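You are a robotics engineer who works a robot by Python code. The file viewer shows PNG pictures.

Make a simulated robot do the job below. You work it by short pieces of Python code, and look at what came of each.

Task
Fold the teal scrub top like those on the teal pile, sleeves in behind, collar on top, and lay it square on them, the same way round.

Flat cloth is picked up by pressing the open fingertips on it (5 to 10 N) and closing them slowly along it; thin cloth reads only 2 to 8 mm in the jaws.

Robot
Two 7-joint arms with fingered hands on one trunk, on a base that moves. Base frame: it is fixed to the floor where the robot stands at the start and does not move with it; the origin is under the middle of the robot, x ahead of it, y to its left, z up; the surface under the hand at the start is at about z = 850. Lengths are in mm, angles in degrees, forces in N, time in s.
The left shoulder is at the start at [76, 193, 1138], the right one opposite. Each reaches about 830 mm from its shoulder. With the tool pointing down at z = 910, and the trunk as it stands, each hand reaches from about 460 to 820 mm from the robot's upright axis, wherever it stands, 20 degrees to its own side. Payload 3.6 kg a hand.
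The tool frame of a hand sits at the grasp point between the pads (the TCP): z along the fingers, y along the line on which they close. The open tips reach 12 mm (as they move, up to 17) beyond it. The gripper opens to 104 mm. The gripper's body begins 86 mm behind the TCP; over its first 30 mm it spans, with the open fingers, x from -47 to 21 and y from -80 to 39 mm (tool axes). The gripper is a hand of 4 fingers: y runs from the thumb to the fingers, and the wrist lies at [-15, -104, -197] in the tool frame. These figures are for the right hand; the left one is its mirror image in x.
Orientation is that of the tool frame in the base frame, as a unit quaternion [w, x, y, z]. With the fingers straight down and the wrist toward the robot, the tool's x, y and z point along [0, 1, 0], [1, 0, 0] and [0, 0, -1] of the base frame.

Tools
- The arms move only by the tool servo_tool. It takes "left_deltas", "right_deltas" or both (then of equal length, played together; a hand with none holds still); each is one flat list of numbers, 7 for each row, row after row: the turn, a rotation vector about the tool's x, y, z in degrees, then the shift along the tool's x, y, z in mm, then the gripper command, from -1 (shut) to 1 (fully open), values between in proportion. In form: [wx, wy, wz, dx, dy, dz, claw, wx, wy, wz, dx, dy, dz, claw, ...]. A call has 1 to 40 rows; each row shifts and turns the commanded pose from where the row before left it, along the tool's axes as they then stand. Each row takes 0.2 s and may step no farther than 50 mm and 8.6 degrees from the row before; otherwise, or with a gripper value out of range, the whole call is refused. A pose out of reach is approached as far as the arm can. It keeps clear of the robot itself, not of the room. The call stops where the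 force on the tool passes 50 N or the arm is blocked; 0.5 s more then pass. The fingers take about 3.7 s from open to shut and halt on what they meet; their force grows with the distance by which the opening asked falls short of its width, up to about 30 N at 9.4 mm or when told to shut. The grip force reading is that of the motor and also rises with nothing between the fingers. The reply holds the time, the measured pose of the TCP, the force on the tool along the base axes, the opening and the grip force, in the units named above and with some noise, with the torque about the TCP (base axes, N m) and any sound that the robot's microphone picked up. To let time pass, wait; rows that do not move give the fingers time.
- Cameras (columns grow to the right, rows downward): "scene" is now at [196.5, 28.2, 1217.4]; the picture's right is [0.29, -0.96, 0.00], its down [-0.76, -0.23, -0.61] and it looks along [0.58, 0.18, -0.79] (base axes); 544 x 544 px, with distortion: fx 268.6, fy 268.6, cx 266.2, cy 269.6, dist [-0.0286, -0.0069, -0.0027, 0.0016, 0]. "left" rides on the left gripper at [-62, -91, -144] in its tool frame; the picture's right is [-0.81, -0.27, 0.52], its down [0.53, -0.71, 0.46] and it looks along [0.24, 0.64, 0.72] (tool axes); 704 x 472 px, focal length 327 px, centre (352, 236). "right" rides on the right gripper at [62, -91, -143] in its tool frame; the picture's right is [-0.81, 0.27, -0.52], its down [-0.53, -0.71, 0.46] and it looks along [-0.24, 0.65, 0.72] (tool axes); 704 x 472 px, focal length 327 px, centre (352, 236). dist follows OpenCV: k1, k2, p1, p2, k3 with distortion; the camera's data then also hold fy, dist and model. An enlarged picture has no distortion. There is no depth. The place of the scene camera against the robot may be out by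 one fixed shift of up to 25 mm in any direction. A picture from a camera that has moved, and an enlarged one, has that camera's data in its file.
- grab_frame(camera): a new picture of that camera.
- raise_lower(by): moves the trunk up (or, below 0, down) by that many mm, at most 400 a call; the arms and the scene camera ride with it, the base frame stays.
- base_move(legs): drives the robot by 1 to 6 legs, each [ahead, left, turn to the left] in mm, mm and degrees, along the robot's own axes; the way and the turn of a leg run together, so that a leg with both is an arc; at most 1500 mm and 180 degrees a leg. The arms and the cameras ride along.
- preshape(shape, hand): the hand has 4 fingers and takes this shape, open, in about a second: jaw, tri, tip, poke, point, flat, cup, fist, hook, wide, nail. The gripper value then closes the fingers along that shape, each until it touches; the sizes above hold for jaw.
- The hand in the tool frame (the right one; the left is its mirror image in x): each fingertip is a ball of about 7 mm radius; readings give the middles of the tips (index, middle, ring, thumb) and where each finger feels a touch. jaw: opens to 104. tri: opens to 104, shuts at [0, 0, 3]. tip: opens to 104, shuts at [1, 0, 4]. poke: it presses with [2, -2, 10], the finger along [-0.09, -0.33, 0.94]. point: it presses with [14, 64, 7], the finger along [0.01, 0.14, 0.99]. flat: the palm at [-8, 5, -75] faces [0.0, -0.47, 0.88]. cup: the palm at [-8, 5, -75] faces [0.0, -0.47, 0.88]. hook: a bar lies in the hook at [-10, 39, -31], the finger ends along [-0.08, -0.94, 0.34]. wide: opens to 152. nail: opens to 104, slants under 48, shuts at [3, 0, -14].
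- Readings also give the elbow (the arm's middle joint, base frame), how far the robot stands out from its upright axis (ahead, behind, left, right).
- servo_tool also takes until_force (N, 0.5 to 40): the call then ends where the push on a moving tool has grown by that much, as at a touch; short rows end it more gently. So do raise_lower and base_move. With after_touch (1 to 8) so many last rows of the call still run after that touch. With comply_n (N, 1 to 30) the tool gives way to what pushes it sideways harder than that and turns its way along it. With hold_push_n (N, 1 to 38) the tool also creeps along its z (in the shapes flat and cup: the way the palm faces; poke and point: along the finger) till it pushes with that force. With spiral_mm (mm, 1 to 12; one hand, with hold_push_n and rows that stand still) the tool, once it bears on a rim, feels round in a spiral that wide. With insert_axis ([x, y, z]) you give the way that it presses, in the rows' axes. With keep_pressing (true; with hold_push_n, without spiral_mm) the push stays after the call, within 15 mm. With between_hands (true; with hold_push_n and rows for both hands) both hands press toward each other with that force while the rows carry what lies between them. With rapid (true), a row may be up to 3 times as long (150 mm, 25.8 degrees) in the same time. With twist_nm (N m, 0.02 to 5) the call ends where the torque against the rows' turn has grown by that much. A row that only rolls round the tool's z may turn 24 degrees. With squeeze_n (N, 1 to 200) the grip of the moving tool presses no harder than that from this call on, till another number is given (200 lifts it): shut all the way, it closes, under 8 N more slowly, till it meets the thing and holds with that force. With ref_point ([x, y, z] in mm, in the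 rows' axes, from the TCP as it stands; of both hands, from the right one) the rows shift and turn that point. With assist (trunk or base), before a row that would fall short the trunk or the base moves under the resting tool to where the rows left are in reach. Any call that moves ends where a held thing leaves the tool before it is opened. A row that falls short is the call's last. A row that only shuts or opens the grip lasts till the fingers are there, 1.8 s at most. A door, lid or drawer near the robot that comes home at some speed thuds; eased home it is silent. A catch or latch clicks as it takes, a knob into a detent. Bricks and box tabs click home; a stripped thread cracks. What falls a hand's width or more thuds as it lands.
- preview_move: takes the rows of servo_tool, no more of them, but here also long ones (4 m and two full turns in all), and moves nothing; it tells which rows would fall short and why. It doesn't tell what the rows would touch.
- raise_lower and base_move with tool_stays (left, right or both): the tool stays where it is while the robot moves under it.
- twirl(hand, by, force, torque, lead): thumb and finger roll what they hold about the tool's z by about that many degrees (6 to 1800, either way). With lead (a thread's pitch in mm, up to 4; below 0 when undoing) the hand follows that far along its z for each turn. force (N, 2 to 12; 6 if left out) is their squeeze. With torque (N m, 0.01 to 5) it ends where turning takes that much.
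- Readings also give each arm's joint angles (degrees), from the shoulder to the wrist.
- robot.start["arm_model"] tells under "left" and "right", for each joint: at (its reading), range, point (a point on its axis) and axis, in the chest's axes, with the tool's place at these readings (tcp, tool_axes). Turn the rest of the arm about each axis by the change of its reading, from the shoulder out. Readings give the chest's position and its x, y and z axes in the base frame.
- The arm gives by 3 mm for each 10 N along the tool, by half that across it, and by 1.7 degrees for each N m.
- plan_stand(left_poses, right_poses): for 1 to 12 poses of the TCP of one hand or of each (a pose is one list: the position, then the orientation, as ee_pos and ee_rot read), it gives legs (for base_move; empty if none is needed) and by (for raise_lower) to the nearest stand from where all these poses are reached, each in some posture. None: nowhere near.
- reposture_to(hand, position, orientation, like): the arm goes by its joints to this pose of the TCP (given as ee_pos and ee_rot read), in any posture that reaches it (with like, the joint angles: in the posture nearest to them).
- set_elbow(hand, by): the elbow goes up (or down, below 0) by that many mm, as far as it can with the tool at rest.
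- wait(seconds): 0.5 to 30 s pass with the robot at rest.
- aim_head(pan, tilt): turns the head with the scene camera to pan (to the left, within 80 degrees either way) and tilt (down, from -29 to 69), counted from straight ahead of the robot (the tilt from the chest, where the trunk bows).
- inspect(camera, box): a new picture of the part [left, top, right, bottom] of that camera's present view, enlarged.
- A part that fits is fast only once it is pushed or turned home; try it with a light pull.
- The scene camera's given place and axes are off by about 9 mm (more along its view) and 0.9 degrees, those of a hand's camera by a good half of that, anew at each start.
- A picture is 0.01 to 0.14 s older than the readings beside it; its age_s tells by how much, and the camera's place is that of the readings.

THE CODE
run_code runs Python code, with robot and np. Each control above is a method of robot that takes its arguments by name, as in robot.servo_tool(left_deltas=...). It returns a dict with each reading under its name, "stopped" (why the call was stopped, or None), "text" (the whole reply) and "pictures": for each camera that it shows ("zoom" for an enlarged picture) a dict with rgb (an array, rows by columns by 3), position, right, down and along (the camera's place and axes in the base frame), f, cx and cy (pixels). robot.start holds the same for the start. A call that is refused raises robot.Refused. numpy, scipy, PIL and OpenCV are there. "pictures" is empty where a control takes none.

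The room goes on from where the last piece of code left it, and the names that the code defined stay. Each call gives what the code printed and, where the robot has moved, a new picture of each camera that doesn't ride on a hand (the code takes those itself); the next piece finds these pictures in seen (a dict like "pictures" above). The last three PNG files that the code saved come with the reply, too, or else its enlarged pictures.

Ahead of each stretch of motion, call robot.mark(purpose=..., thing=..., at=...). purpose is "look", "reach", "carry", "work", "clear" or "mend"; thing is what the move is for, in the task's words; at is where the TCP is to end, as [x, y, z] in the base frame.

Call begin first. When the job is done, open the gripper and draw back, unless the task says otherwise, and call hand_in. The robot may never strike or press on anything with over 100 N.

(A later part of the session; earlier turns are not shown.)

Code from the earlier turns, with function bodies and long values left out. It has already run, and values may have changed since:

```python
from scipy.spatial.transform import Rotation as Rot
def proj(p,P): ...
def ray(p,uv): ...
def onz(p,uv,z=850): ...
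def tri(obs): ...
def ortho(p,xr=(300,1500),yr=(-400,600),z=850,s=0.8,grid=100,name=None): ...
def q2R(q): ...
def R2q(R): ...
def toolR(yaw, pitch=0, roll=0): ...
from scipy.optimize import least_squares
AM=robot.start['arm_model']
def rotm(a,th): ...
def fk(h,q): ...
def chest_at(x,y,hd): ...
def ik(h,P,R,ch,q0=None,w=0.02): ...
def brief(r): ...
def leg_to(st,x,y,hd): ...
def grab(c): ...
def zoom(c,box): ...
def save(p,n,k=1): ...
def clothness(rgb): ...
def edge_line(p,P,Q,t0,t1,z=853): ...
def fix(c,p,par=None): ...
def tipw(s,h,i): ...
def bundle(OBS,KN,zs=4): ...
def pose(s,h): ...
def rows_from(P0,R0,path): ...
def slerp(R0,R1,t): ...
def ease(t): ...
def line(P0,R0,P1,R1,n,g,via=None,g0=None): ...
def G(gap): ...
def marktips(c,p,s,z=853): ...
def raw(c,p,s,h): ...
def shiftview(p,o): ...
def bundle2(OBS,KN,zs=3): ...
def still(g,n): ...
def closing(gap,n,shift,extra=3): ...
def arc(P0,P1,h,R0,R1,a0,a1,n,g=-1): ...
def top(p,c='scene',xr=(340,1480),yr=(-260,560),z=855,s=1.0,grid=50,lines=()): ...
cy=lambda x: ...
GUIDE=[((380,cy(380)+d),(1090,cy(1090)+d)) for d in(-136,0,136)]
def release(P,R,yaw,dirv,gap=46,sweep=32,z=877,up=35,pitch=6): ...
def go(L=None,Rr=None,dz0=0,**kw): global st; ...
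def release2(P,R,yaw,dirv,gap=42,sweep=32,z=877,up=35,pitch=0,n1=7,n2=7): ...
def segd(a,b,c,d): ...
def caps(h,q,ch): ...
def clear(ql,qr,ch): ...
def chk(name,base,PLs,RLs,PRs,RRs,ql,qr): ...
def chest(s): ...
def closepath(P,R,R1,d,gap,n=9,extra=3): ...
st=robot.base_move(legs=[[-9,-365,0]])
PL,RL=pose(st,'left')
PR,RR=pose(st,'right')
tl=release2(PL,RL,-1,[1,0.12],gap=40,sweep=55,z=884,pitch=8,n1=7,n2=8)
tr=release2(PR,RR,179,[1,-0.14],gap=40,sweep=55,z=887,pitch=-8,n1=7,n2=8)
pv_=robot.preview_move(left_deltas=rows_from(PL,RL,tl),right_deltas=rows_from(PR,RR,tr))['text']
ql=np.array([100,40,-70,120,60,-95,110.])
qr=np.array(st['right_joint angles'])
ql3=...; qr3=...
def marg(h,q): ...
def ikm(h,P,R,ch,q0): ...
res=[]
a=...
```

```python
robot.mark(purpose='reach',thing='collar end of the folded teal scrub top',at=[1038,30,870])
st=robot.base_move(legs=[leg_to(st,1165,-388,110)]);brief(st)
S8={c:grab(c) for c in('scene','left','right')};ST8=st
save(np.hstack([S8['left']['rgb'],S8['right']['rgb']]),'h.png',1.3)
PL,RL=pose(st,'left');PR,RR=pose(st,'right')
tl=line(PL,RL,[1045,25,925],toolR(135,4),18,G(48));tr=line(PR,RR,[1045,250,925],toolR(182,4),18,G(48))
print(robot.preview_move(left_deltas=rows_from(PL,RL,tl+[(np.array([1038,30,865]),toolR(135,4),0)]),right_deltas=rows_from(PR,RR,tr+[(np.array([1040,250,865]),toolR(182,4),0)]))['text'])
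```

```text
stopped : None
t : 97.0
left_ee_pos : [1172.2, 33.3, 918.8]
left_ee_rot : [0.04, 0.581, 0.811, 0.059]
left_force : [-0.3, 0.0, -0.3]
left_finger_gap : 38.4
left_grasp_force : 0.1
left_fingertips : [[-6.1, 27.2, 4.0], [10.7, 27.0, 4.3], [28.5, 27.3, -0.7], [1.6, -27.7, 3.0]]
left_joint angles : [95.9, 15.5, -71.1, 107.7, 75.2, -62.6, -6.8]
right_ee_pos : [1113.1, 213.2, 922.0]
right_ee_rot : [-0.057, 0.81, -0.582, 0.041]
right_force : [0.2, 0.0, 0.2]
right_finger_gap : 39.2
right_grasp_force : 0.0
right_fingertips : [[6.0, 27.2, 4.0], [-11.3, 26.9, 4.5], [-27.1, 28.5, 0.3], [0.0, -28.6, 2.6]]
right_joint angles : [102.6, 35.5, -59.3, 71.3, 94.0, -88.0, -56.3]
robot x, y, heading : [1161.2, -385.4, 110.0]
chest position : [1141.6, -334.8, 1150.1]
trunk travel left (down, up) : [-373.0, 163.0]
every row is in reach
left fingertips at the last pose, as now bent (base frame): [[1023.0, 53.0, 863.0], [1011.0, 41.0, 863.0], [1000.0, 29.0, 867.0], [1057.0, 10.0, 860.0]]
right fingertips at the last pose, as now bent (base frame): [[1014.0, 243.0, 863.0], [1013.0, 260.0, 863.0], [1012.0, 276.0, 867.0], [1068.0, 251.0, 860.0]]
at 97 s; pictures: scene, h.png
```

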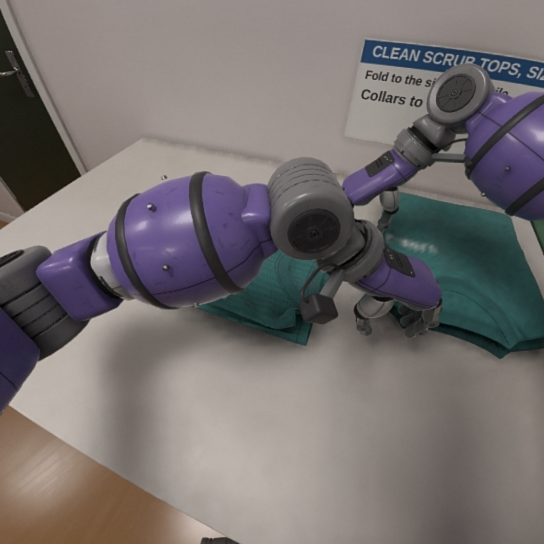

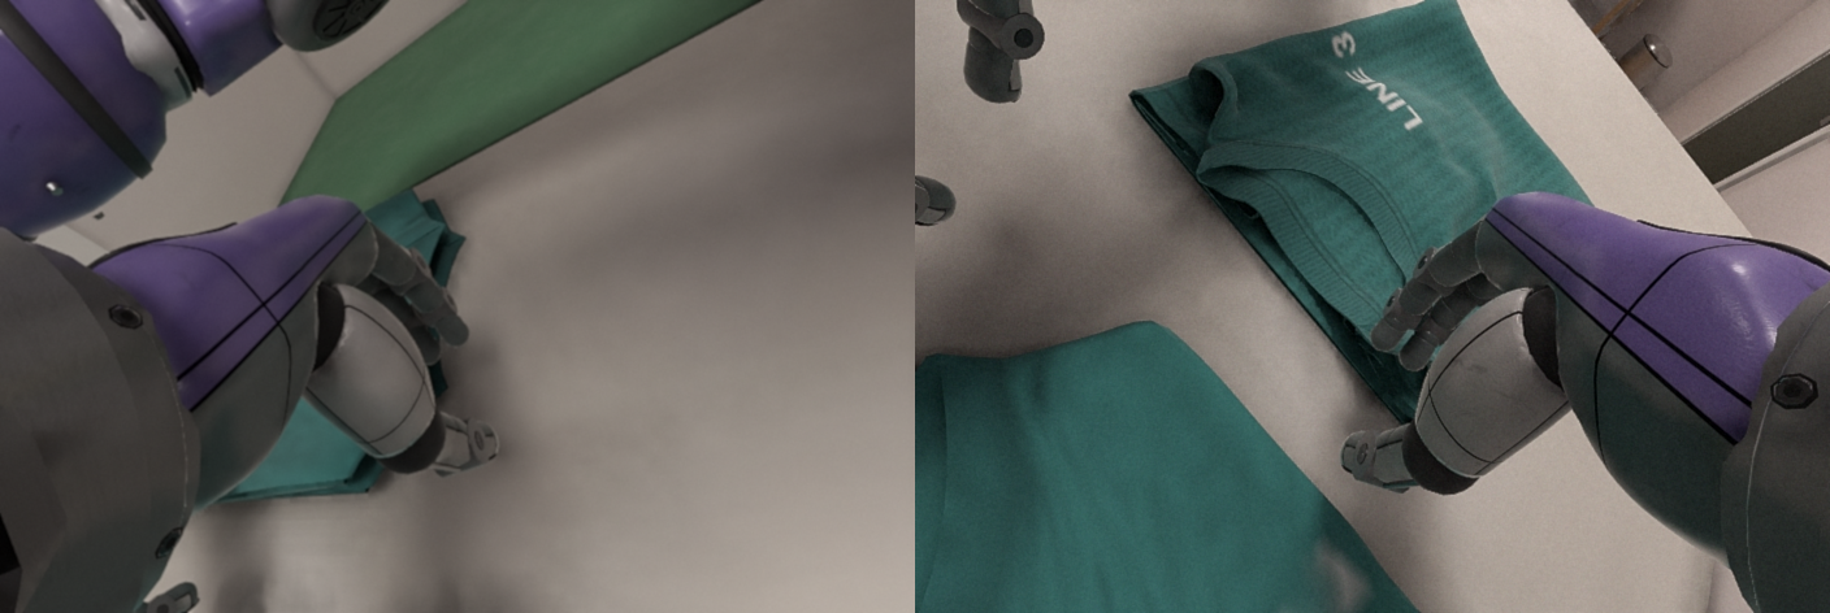

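```python
go(tl,tr);brief(st)
def Rz(a): return Rot.from_euler('z',a,degrees=True).as_matrix()
def handposes(c,th,pitch,offs):
    # packet frame: x toward the closed end, y to its left
    Rp=Rz(th)@Rot.from_euler('y',-pitch,degrees=True).as_matrix()
    return [(np.array(c,float)+Rz(th)@o,Rp@R,-1) for o,R in offs]
def mkoffs(c,th,PLp,RLp,PRp,RRp): return [(Rz(-th)@(np.array(P,float)-c),Rz(-th)@R) for P,R in((PLp,RLp),(PRp,RRp))]
c0=np.array([1016,140.5,868.]);offs=mkoffs(c0,179,[1018,50,868],toolR(135),[1015,250,868],toolR(182))
keysA=[((1016,140.5,868),179,0),((1000,141,960),179,5),((985,150,1060),170,15),((975,185,1160),140,28),((970,226,1215),108.5,35)]
def toB(c,th,Bfrom,Bto):
    d=Bto[2]-Bfrom[2];p=Rz(d)@(np.array(c,float)-[Bfrom[0],Bfrom[1],0])+[Bto[0],Bto[1],0];return p,th+d
B1=st['robot x, y, heading'];B2=(1267,-320,90)
keysC=[((1297,455,1190),88.5,40),((1297,400,1080),88.5,30),((1297,290,975),88.5,15),((1297,170,900),88.5,0)]
keys=keysA+[(*toB(c,th,B2,B1),p) for c,th,p in keysC]
pl=[];pr=[]
for c,th,p in keys:
    a,b=handposes(c,th,p,offs);pl.append(a);pr.append(b)
print(robot.preview_move(left_deltas=rows_from(*pose(st,'left'),pl),right_deltas=rows_from(*pose(st,'right'),pr))['text'])
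S9={c:grab(c) for c in('scene','left','right')};ST9=st
save(np.hstack([marktips('left',S9['left'],st,860),marktips('right',S9['right'],st,860)]),'h.png',1.4)
save(top(S9['scene'],xr=(700,1500),yr=(-60,520),s=1.6,z=866,lines=GUIDE),'o1.png')
```

```text
stopped : None
t : 101.1
left_ee_pos : [1045.9, 24.8, 925.4]
left_ee_rot : [-0.012, -0.384, 0.923, 0.031]
left_force : [0.2, 0.2, -0.3]
left_finger_gap : 46.8
left_grasp_force : 0.0
left_fingertips : [[-6.4, 31.1, 4.1], [10.9, 30.6, 4.3], [27.9, 31.0, 0.2], [0.5, -31.6, 3.0]]
left_joint angles : [119.0, 8.7, -93.7, 118.8, 56.5, -115.2, 129.0]
right_ee_pos : [1046.4, 250.3, 925.2]
right_ee_rot : [0.026, 0.718, -0.695, -0.026]
right_force : [0.1, 0.4, 0.3]
right_finger_gap : 46.4
right_grasp_force : 0.1
right_fingertips : [[6.0, 30.3, 4.2], [-11.2, 31.5, 4.0], [-26.6, 31.7, -0.2], [1.0, -31.8, 3.4]]
right_joint angles : [100.9, 29.3, -55.0, 62.7, 92.6, -74.5, -47.3]
robot x, y, heading : [1161.6, -385.4, 110.0]
chest position : [1142.7, -334.6, 1149.4]
trunk travel left (down, up) : [-373.0, 163.0]
* left joints allow a turn about the tool's z of : [280.0, -50.0]
* right joints allow a turn about the tool's z of : [150.0, -30.0]
every row is in reach
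left fingertips at the last pose, as now bent (base frame): [[956.0, 79.0, 896.0], [940.0, 87.0, 896.0], [925.0, 94.0, 900.0], [923.0, 25.0, 897.0]]
right fingertips at the last pose, as now bent (base frame): [[1107.0, 149.0, 896.0], [1123.0, 156.0, 896.0], [1138.0, 162.0, 900.0], [1136.0, 93.0, 897.0]]
at 101 s; pictures: scene, h.png, o1.png
```

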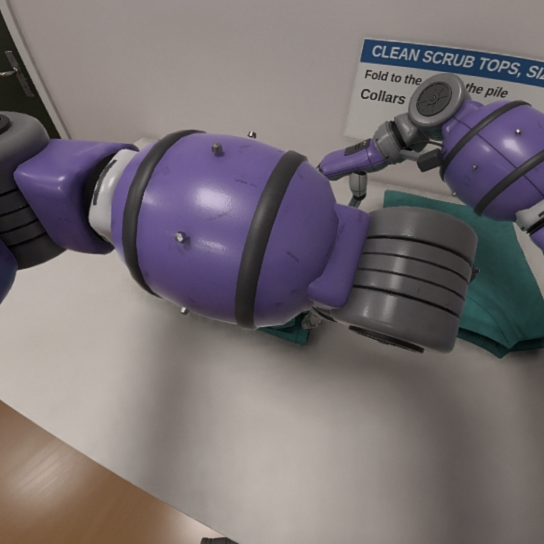

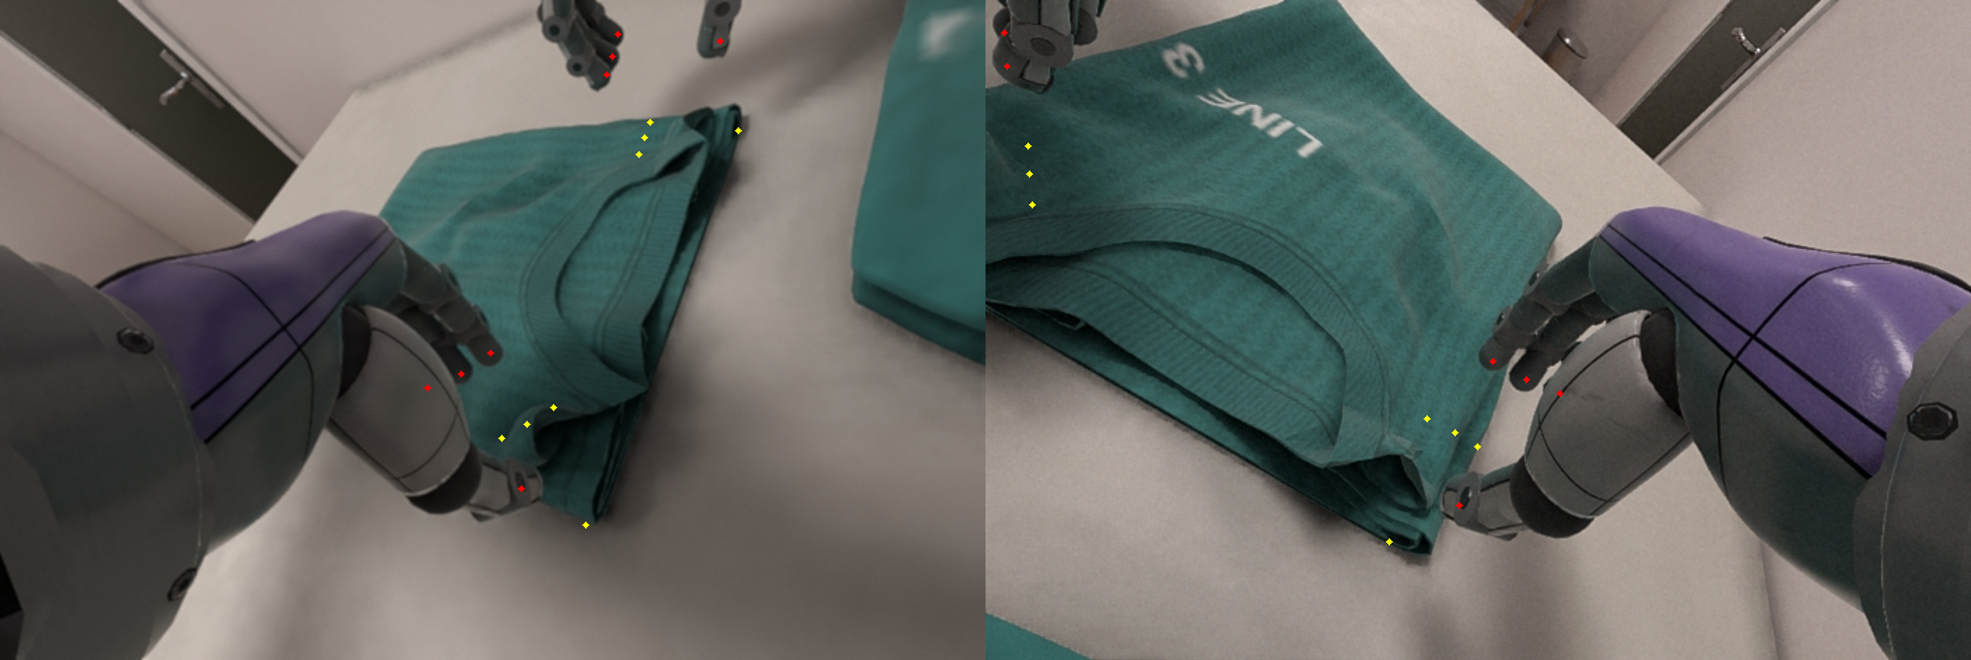

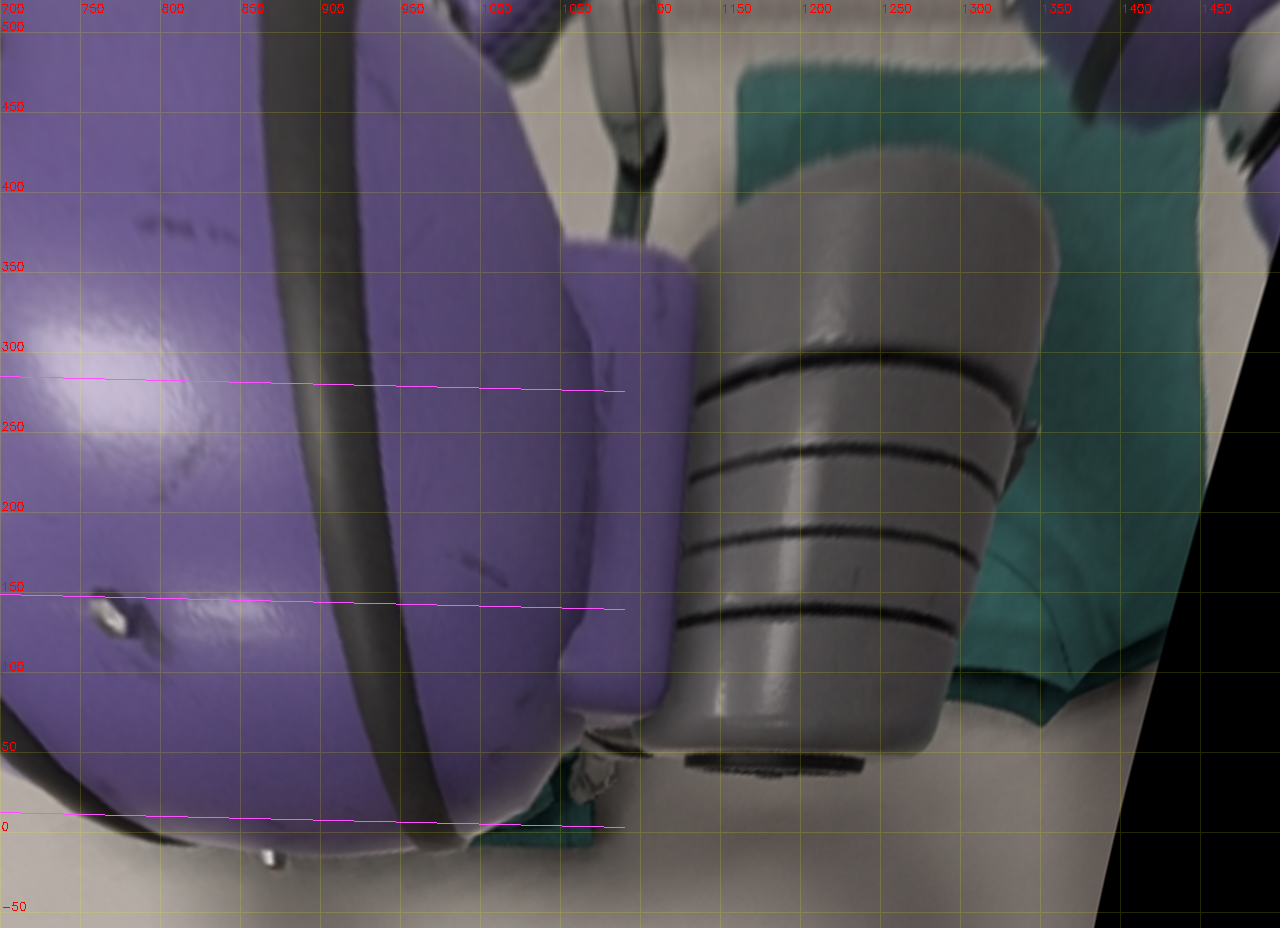

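```python
lp=fix('left',S9['left']);rp=fix('right',S9['right']);r8=fix('right',S8['right'])
def L_(u,v): return (lp,np.array([u,v])/1.4)
def R_(u,v): return (rp,np.array([u-986,v])/1.4)
def R8(u,v): return (r8,np.array([u-915,v])/1.3)
for nm,obs in [('hem near',[L_(600,521),R8(1131,94)]),('hem far',[L_(741,106),R_(1430,553)]),('collar tip near',[L_(648,390),R8(1197,178)]),('collar tip far',[L_(707,141),R_(1328,467)]),
               ('near sh arch',[L_(533,432),R8(1212,67)]),('near sh corner',[L_(541,463),R8(1193,78)]),('far sh arch',[L_(686,118),R_(1412,457)]),('far sh corner',[L_(711,109),R_(1435,503)])]:
    X,res=tri(obs);print(nm,np.round(X,1),res)
a=zoom('left',[330,220,520,400]);b=zoom('right',[200,250,400,420])
save(np.hstack([a['rgb'],b['rgb']]),'z1.png',1.3)
```

```text
hem near [1072.9    6.5  861.3] [array([-1.9, -1.2]), array([-1.8,  0.7])]
hem far [1076.   267.8  864. ] [array([-0.6, -0. ]), array([-0.3,  0.7])]
collar tip near [1079.2   69.5  867.7] [array([0.3, 0.2]), array([ 0.2, -0.2])]
collar tip far [1076.4  208.2  891. ] [array([-0.1, -0. ]), array([-0.1,  0. ])]
near sh arch [1042.6   29.5  892.8] [array([-2.3, -1.4]), array([-2.1,  1.3])]
near sh corner [1043.5   19.5  876.5] [array([-1. , -0.7]), array([-1. ,  0.5])]
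far sh arch [1055.3  236.8  887. ] [array([-1.8, -0.3]), array([-1.3,  2.3])]
far sh corner [1061.3  258.4  873.7] [array([-2. , -0.2]), array([-1.2,  2.5])]
at 101 s; pictures: z1.png
```

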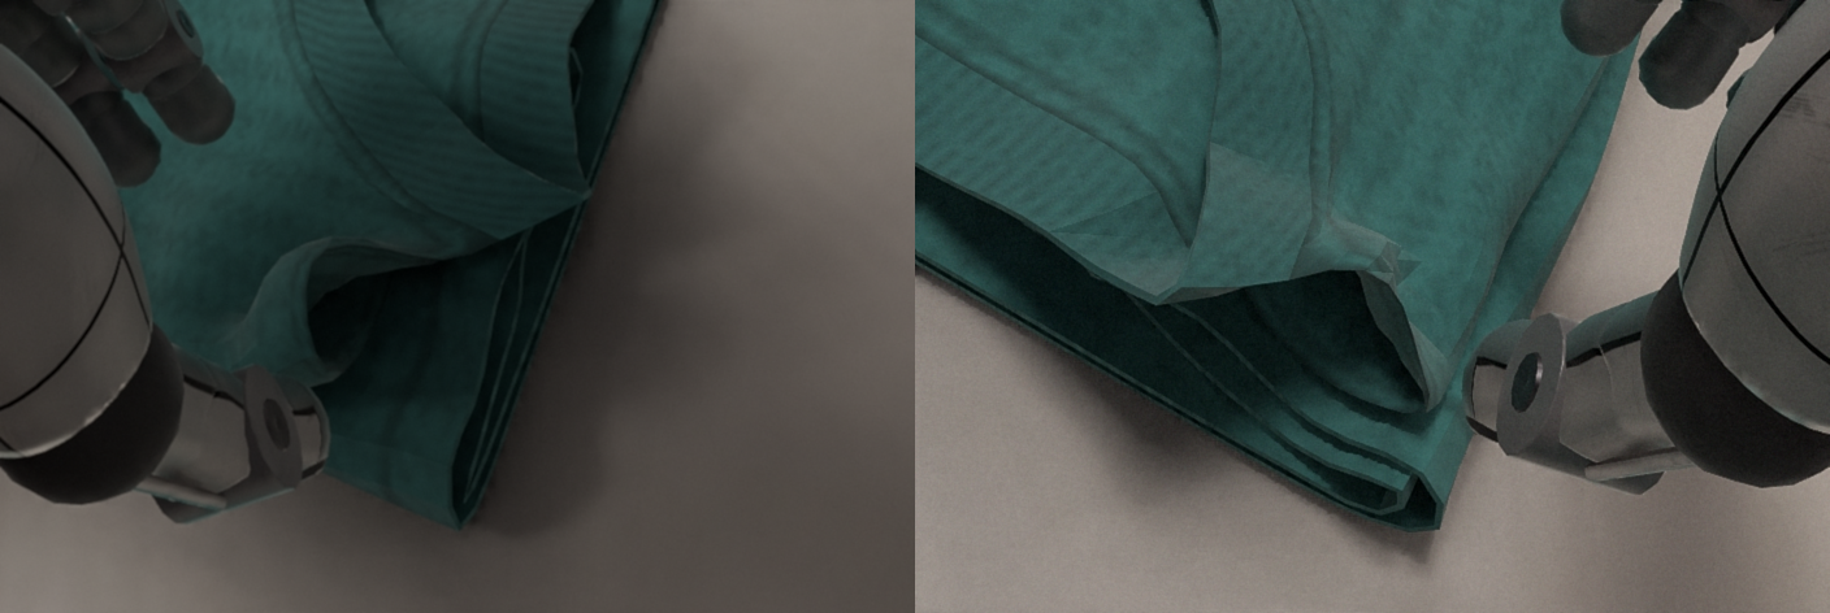

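```python
PL,RL=pose(st,'left');PR,RR=pose(st,'right')
RLp=toolR(146,4.5);RRp=toolR(182,5)
def tcp_for_thumb(xy,R,h,z):
    t=R@np.array(st[h+'_fingertips'][3]);return np.array([xy[0]-t[0],xy[1]-t[1],z])
TL=tcp_for_thumb((1061,17),RLp,'left',876);TR=tcp_for_thumb((1067,251),RRp,'right',876);print(TL,TR)
tl=line(PL,RL,TL,RLp,6,G(47),via=TL+[0,0,35]);tr=line(PR,RR,TR,RRp,6,G(47),via=TR+[2,0,35])
pv_=robot.preview_move(left_deltas=rows_from(PL,RL,tl+[(TL+[-20,12,-14],RLp,0)]),right_deltas=rows_from(PR,RR,tr+[(TR+[-20,0,-14],RRp,0)]))['text'];print(pv_)
if pv_.startswith('every'):
    go(tl,tr,until_force=6);print(st['stopped'],st['left_ee_pos'],st['left_force'],st['right_ee_pos'],st['right_force'])
    st=robot.servo_tool(left_deltas=still(G(47),8),right_deltas=still(G(47),8),hold_push_n=8.5);brief(st);print(st['left_wrist_torque'],st['right_wrist_torque'])
a=zoom('left',[270,190,470,410]);b=zoom('right',[240,200,440,420])
save(np.hstack([a['rgb'],b['rgb']]),'z1.png',1.3)
```

```text
[1035.35790419   34.89892099  876.        ] [1035.6015561   250.90415172  876.        ]
every row is in reach
left fingertips at the last pose, as now bent (base frame): [[992.0, 70.0, 860.0], [983.0, 56.0, 860.0], [973.0, 41.0, 864.0], [1041.0, 29.0, 856.0]]
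right fingertips at the last pose, as now bent (base frame): [[984.0, 243.0, 860.0], [983.0, 260.0, 860.0], [982.0, 276.0, 864.0], [1047.0, 252.0, 856.0]]
None [1035.1, 35.4, 875.7] [0.2, 0.0, -0.3] [1035.3, 250.1, 875.8] [0.3, 0.0, 0.3]
stopped : None
t : 105.8
left_ee_pos : [1034.7, 35.8, 867.4]
left_ee_rot : [-0.018, -0.466, 0.884, 0.036]
left_force : [0.3, 0.1, 8.1]
left_finger_gap : 48.0
left_grasp_force : 0.0
left_fingertips : [[-5.4, 30.9, 2.7], [10.9, 31.9, 4.5], [27.9, 31.0, 0.2], [0.3, -31.6, 2.7]]
left_joint angles : [121.3, 4.5, -106.8, 110.6, 59.7, -107.1, 141.8]
right_ee_pos : [1034.2, 250.3, 868.1]
right_ee_rot : [0.028, 0.717, -0.695, -0.029]
right_force : [1.3, 0.5, 9.5]
right_finger_gap : 45.6
right_grasp_force : 0.0
right_fingertips : [[4.3, 30.5, 4.2], [-10.8, 30.7, 3.9], [-27.1, 31.5, -0.2], [0.6, -30.8, 3.0]]
right_joint angles : [96.2, 26.3, -55.7, 58.0, 91.5, -69.4, -52.4]
robot x, y, heading : [1161.5, -385.4, 110.0]
chest position : [1143.0, -335.8, 1150.0]
trunk travel left (down, up) : [-373.0, 163.0]
* left_mean force : [0.19, 0.01, 5.32]
* right_mean force : [0.91, 0.39, 5.13]
* left joints allow a turn about the tool's z of : [110.0, -40.0]
* right joints allow a turn about the tool's z of : [130.0, -20.0]
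[-0.14, -0.16, 0.04] [-0.01, -0.13, 0.03]
at 106 s; pictures: scene, z1.png
```

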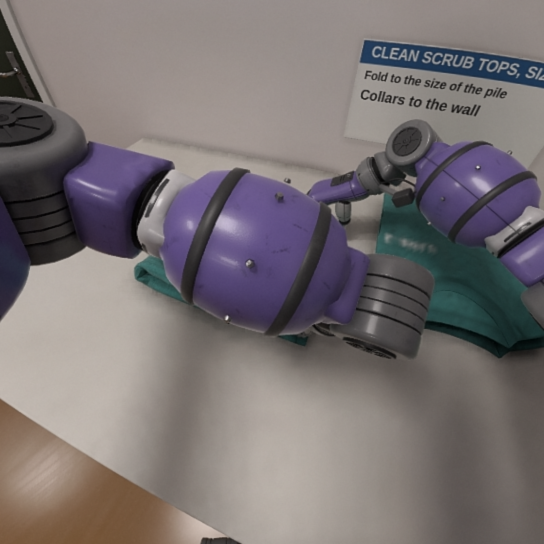

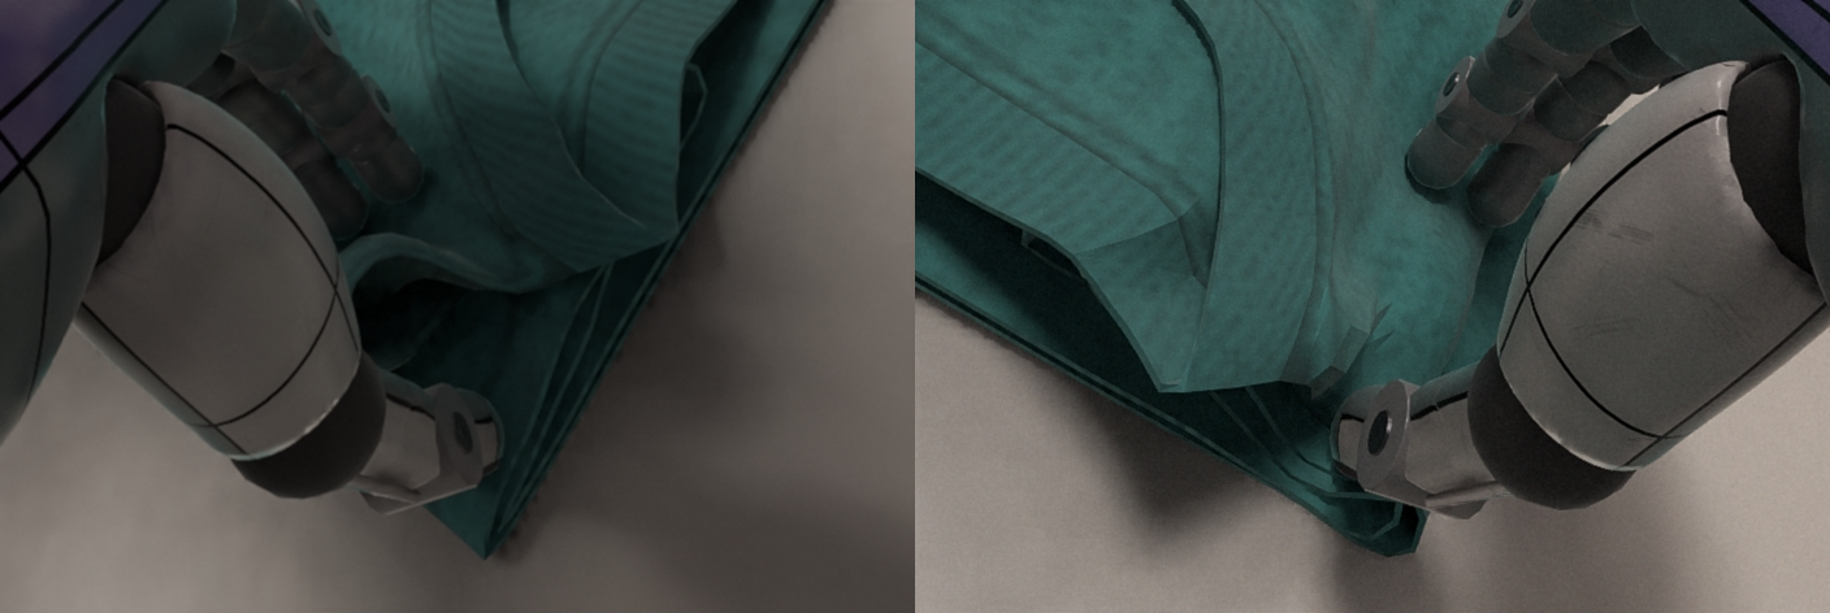

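```python
PL,RL=pose(st,'left');PR,RR=pose(st,'right')
dl=np.r_[RL[:2,1]/np.linalg.norm(RL[:2,1])*18,-1.5];dr=np.r_[RR[:2,1]/np.linalg.norm(RR[:2,1])*18,-1.5]
tl=closepath(PL,RL,toolR(146,9),dl,47,n=10);tr=closepath(PR,RR,toolR(182,10),dr,46,n=10)
pv_=robot.preview_move(left_deltas=rows_from(PL,RL,tl),right_deltas=rows_from(PR,RR,tr))['text'];print(pv_)
if pv_.startswith('every'):
    go(tl,tr,hold_push_n=8.5);brief(st)
a=zoom('left',[270,150,490,410]);b=zoom('right',[220,160,440,420])
save(np.hstack([a['rgb'],b['rgb']]),'z1.png',1.3)
save(np.hstack([grab('left')['rgb'],grab('right')['rgb']]),'h.png',1.3)
```

```text
every row is in reach
left fingertips at the last pose, as now bent (base frame): [[996.0, 67.0, 864.0], [987.0, 54.0, 863.0], [978.0, 40.0, 867.0], [1045.0, 28.0, 854.0]]
right fingertips at the last pose, as now bent (base frame): [[986.0, 244.0, 863.0], [985.0, 259.0, 863.0], [984.0, 275.0, 867.0], [1046.0, 251.0, 853.0]]
stopped : None
t : 108.9
left_ee_pos : [1019.4, 45.7, 865.5]
left_ee_rot : [-0.039, -0.469, 0.88, 0.072]
left_force : [1.0, 0.7, 8.7]
left_finger_gap : 6.8
left_grasp_force : 30.0
left_fingertips : [[-7.5, 9.4, 3.3], [10.9, 7.9, 2.1], [27.7, 5.3, 0.5], [-2.0, -2.6, -0.5]]
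left_joint angles : [121.6, 3.8, -109.4, 109.5, 56.8, -108.8, 142.2]
right_ee_pos : [1016.2, 250.1, 867.7]
right_ee_rot : [0.067, 0.719, -0.689, -0.064]
right_force : [1.7, 1.6, 9.0]
right_finger_gap : 6.8
right_grasp_force : 30.2
right_fingertips : [[6.5, 12.6, 5.2], [-11.6, 11.2, 3.6], [-27.7, 6.7, 0.5], [3.6, -5.1, -0.2]]
right_joint angles : [94.1, 24.8, -52.5, 56.0, 94.5, -67.0, -56.8]
robot x, y, heading : [1161.5, -385.4, 110.0]
chest position : [1143.1, -335.6, 1149.9]
trunk travel left (down, up) : [-373.0, 163.0]
* left_mean force : [1.06, 0.45, 8.95]
* right_mean force : [2.33, 0.48, 8.62]
* left joints allow a turn about the tool's z of : [110.0, -40.0]
* right joints allow a turn about the tool's z of : [130.0, -20.0]
at 109 s; pictures: scene, z1.png, h.png
```

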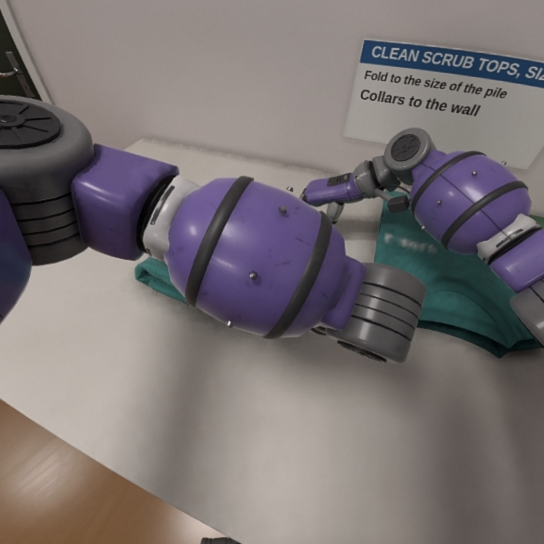

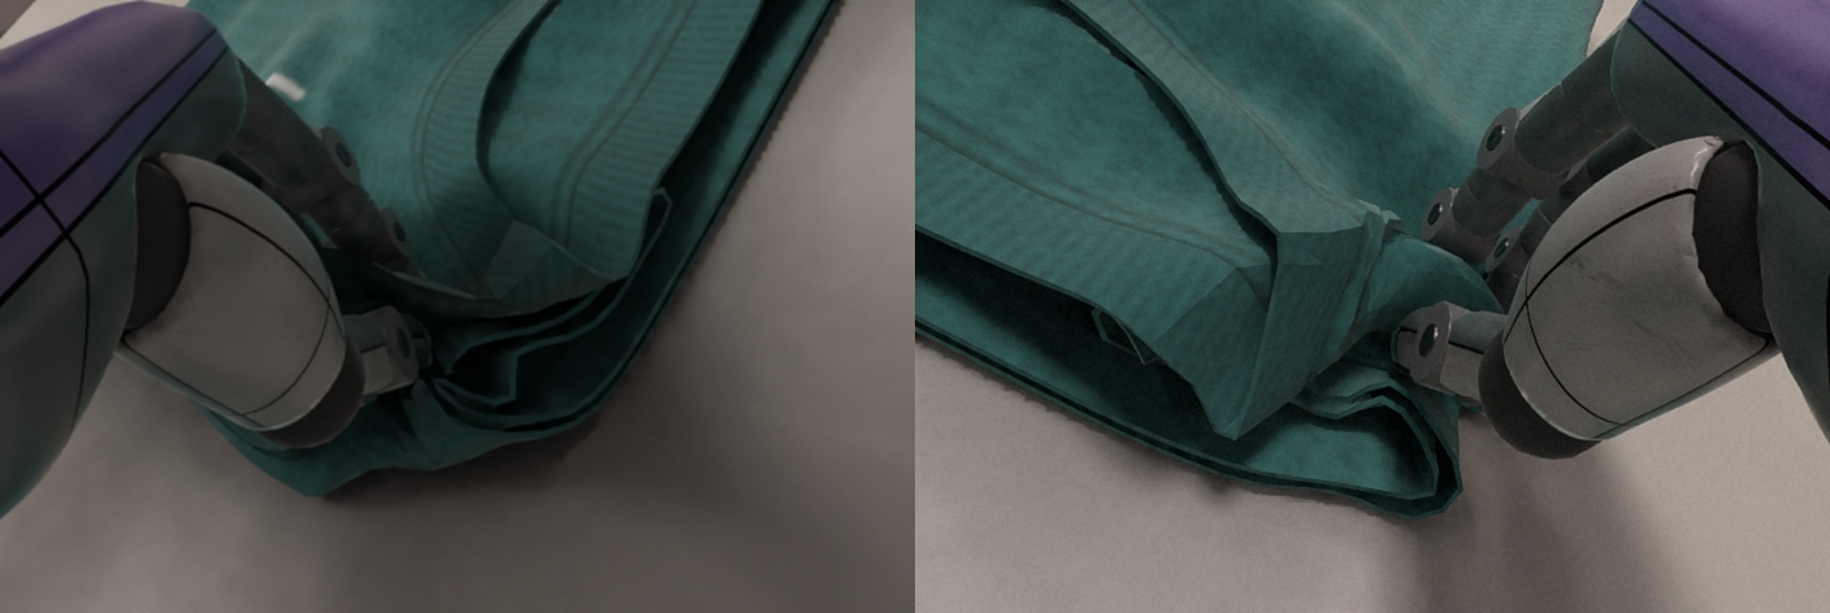

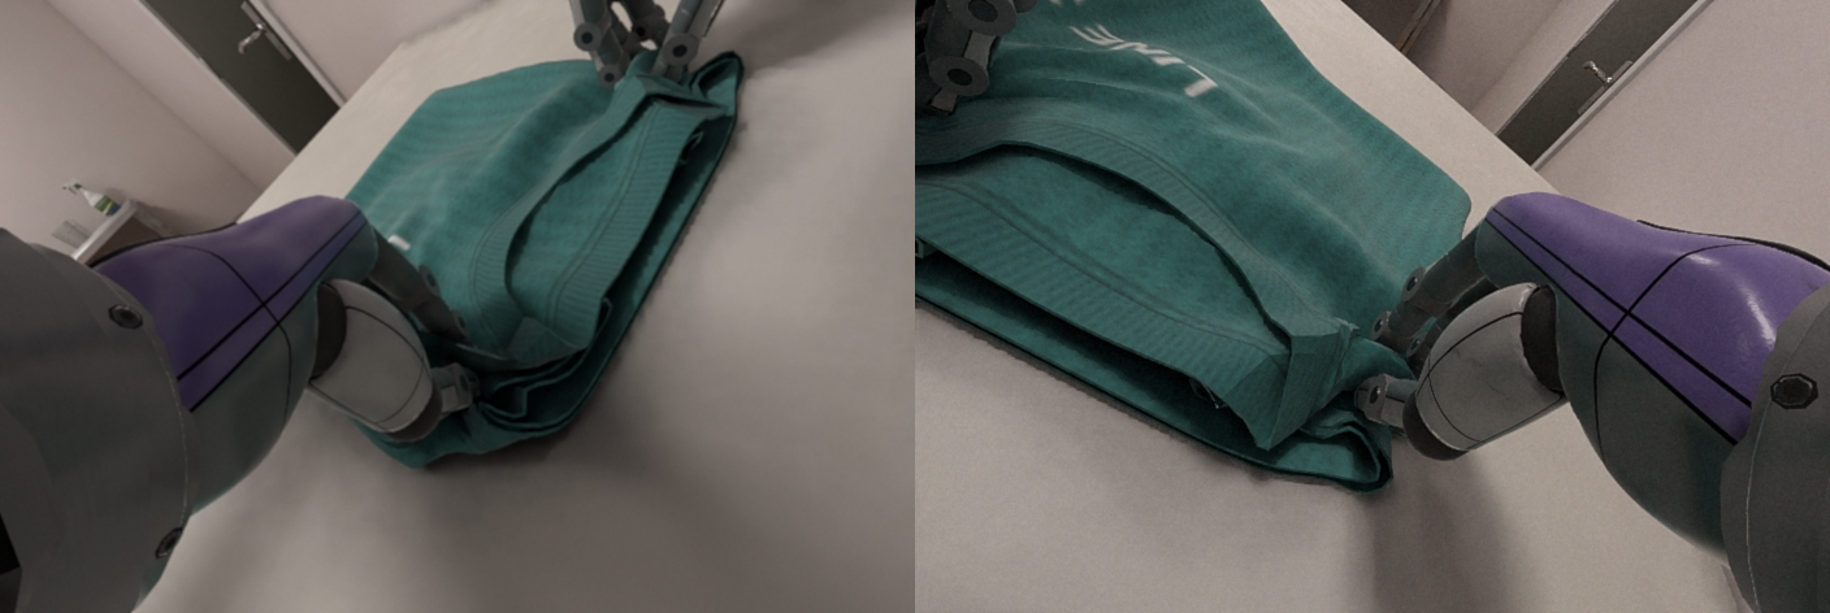

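```python
robot.mark(purpose='carry',thing='folded teal scrub top to the teal pile',at=[1200,170,900])
PL,RL=pose(st,'left');PR,RR=pose(st,'right');GL0,GR0=PL.copy(),PR.copy()
c0=np.array([1017,138.,866.5]);offs=mkoffs(c0,179,[PL[0],PL[1],866.5],RL,[PR[0],PR[1],866.5],RR)
def ppath(keys,n):
    from scipy.interpolate import PchipInterpolator
    K=np.array([np.r_[c,th,p] for c,th,p in keys]);d=np.r_[0,np.cumsum(np.linalg.norm(np.diff(K,axis=0)*[1,1,1,3,3],axis=1))]
    f=PchipInterpolator(d/d[-1],K);pl=[];pr=[]
    for i in range(1,n+1):
        k=f(ease(i/n));a,b=handposes(k[:3],k[3],k[4],offs);pl.append(a);pr.append(b)
    return pl,pr
pl,pr=ppath([(c0,179,0),((1008,138,905),179,-2),((992,139,945),177,-3)],6)
pv_=robot.preview_move(left_deltas=rows_from(PL,RL,pl),right_deltas=rows_from(PR,RR,pr))['text'];print(pv_)
if pv_.startswith('every'):
    go(pl,pr,dz0=5);brief(st)
save(np.hstack([grab('left')['rgb'],grab('right')['rgb']]),'h.png',1.4)
a=zoom('left',[250,150,510,450]);b=zoom('right',[200,160,460,460])
save(np.hstack([a['rgb'],b['rgb']]),'z1.png',1.3)
```

```text
every row is in reach
left fingertips at the last pose, as now bent (base frame): [[986.0, 59.0, 939.0], [977.0, 43.0, 939.0], [969.0, 28.0, 940.0], [994.0, 47.0, 940.0]]
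right fingertips at the last pose, as now bent (base frame): [[981.0, 243.0, 936.0], [984.0, 263.0, 937.0], [990.0, 278.0, 940.0], [999.0, 248.0, 939.0]]
stopped : None
t : 111.0
left_ee_pos : [990.5, 47.2, 945.6]
left_ee_rot : [-0.016, -0.456, 0.888, 0.058]
left_force : [-0.2, 0.3, -0.4]
left_finger_gap : 2.0
left_grasp_force : 29.9
left_fingertips : [[-6.3, 10.5, 4.4], [12.4, 6.2, 2.6], [27.4, 3.3, -0.6], [-1.2, -2.4, 0.8]]
left_joint angles : [134.9, 12.4, -105.7, 116.8, 66.6, -104.1, 136.7]
right_ee_pos : [994.4, 250.4, 945.0]
right_ee_rot : [0.048, 0.708, -0.704, -0.041]
right_force : [0.3, -0.2, 0.0]
right_finger_gap : 4.4
right_grasp_force : 30.1
right_fingertips : [[5.2, 12.4, 5.5], [-11.2, 9.3, 3.9], [-27.3, 2.3, 0.1], [2.8, -5.0, 1.3]]
right_joint angles : [103.3, 22.3, -53.9, 57.0, 91.0, -72.7, -45.1]
robot x, y, heading : [1161.6, -385.4, 110.0]
chest position : [1142.6, -334.6, 1149.6]
trunk travel left (down, up) : [-373.0, 163.0]
* left joints allow a turn about the tool's z of : [100.0, -50.0]
* right joints allow a turn about the tool's z of : [130.0, -20.0]
at 111 s; pictures: scene, h.png, z1.png
```

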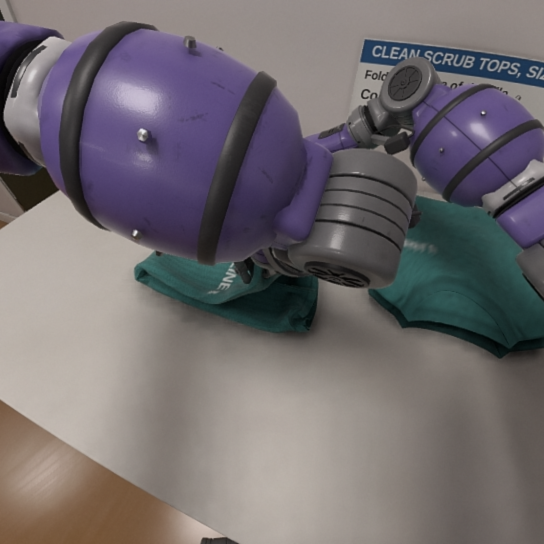

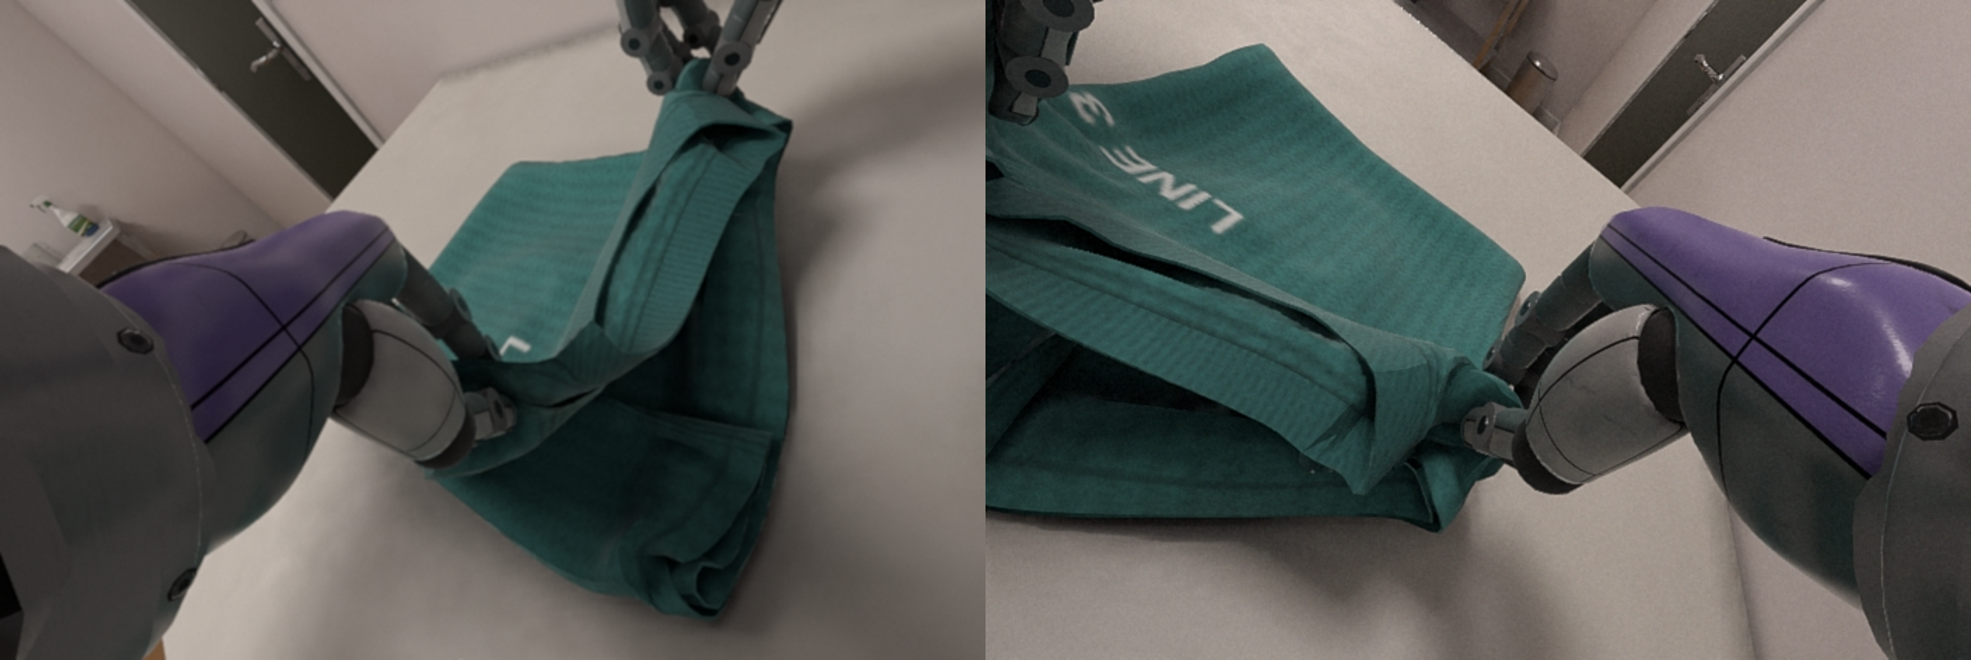

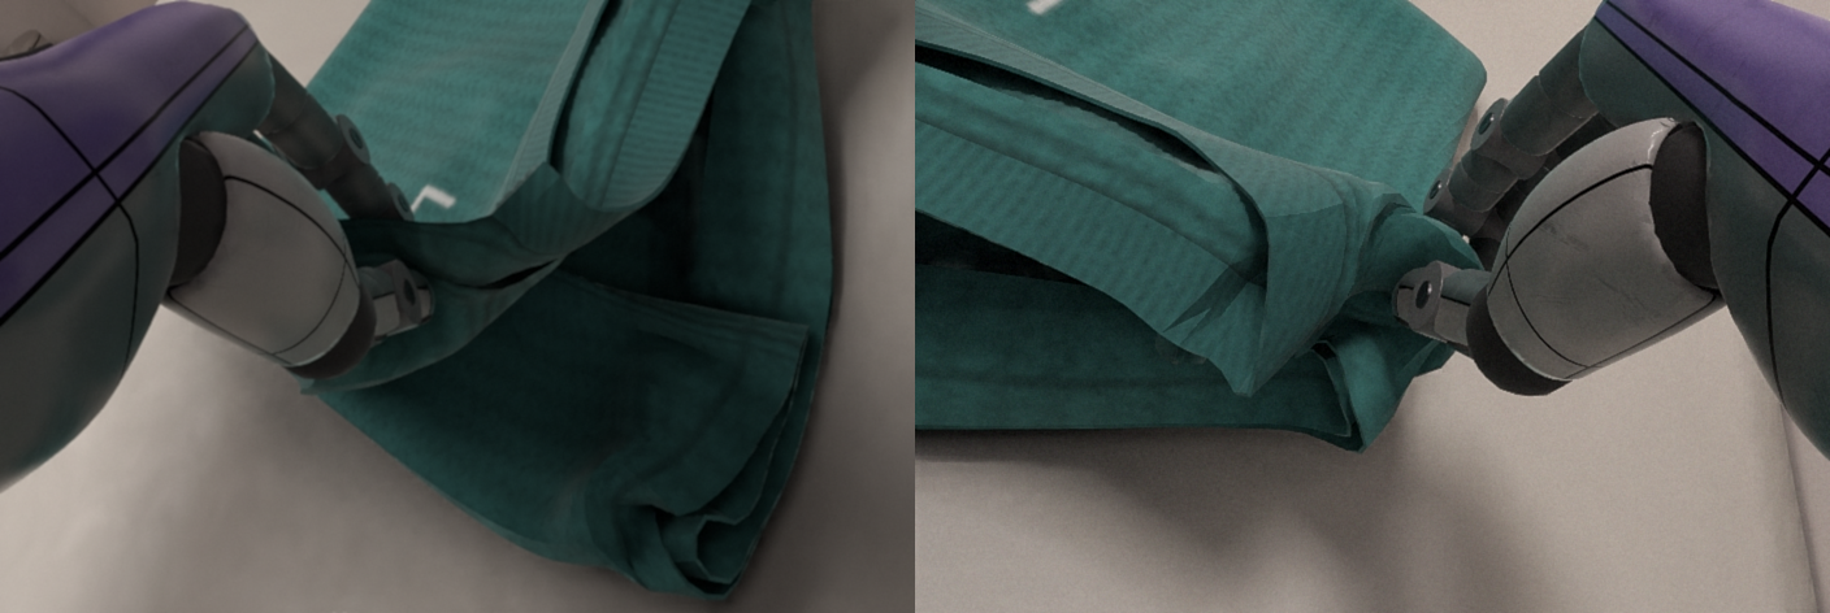

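```python
robot.mark(purpose='mend',thing='near corner of the folded teal scrub top, whose hem the left hand missed',at=[1036,34,900])
PL,RL=pose(st,'left');PR,RR=pose(st,'right')
tl=line(PL,RL,[1020,44,874],toolR(146,8),6,-1,via=[1012,45,915]);tr=line(PR,RR,[1018,250,875],toolR(182,10),6,-1,via=[1012,250,915])
go(tl,tr);print(st['stopped'],st['left_ee_pos'],st['left_force'],st['right_ee_pos'],st['right_force'])
st=robot.servo_tool(left_deltas=still(-1,4),hold_push_n=3.5);print(st['left_ee_pos'],st['left_force'],st['left_wrist_torque'])
a=zoom('left',[270,150,490,410]);save(a,'z1.png',1.3)
```

```text
None [1020.9, 43.5, 874.4] [-0.1, 0.5, 0.5] [1018.2, 250.9, 875.5] [0.7, -0.3, 2.3]
[1019.8, 44.0, 870.1] [-0.3, 0.2, 1.6] [-0.02, -0.04, -0.03]
at 114 s; pictures: scene, z1.png
```

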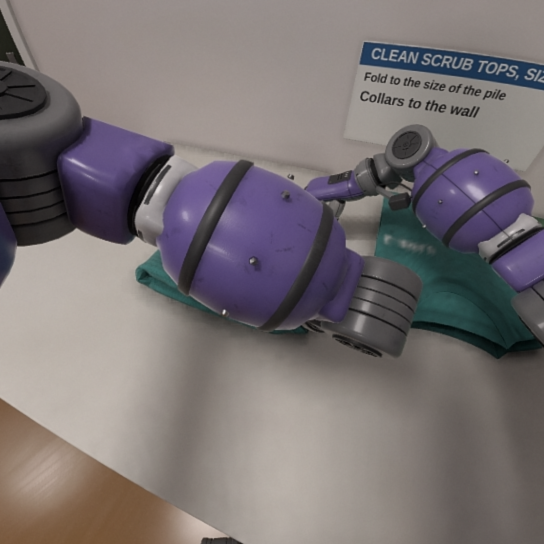

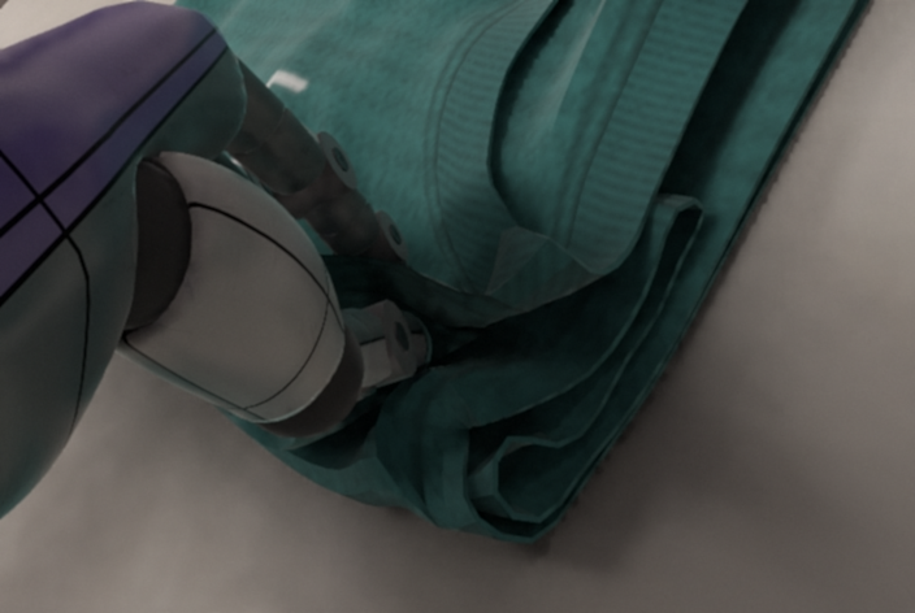

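```python
PL,RL=pose(st,'left')
u=-RL[:2,1]/np.linalg.norm(RL[:2,1]);u3=np.r_[u,0]
tl=[(PL+u3*22*i/9+[0,0,-1.0*i/9],slerp(RL,toolR(146,7),i/9),G(52*min(1,(i+0.5)/9))) for i in range(1,10)]
P1=tl[-1][0]
tl+=[(P1+u3*5+[0,0,3],toolR(146,7),G(52)),(P1+u3*9+[0,0,14],toolR(145,5),G(52)),(P1+u3*10+[0,0,30],toolR(141,3),G(52)),(P1+u3*10+[0,0,45],toolR(135,0),G(52))]
go(tl);brief(st)
S10={c:grab(c) for c in('scene','left','right')};ST10=st
save(np.hstack([S10['left']['rgb'],S10['right']['rgb']]),'h.png',1.4)
a=zoom('left',[300,170,520,430]);save(a,'z1.png',1.3)
```

```text
stopped : None
t : 117.9
left_ee_pos : [1046.0, 26.1, 913.1]
left_ee_rot : [-0.001, -0.383, 0.924, 0.001]
left_force : [-0.3, 0.1, -0.1]
left_finger_gap : 51.6
left_grasp_force : 0.0
left_fingertips : [[-5.6, 33.3, 3.5], [10.6, 32.5, 4.2], [28.1, 33.1, -0.4], [-0.3, -34.2, 2.0]]
left_joint angles : [128.5, 8.3, -103.8, 117.2, 65.0, -100.9, 133.3]
right_ee_pos : [1018.3, 250.8, 875.3]
right_ee_rot : [0.06, 0.716, -0.693, -0.063]
right_force : [0.8, -0.4, 2.2]
right_finger_gap : 4.4
right_grasp_force : 30.3
right_fingertips : [[5.2, 12.4, 5.5], [-10.9, 10.4, 4.0], [-27.3, 2.3, 0.1], [2.4, -5.3, 1.2]]
right_joint angles : [93.6, 25.0, -51.4, 57.4, 92.5, -67.7, -55.2]
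robot x, y, heading : [1161.5, -385.4, 110.0]
chest position : [1142.9, -335.5, 1153.6]
trunk travel left (down, up) : [-373.0, 163.0]
* left joints allow a turn about the tool's z of : [90.0, -50.0]
at 118 s; pictures: scene, h.png, z1.png
```

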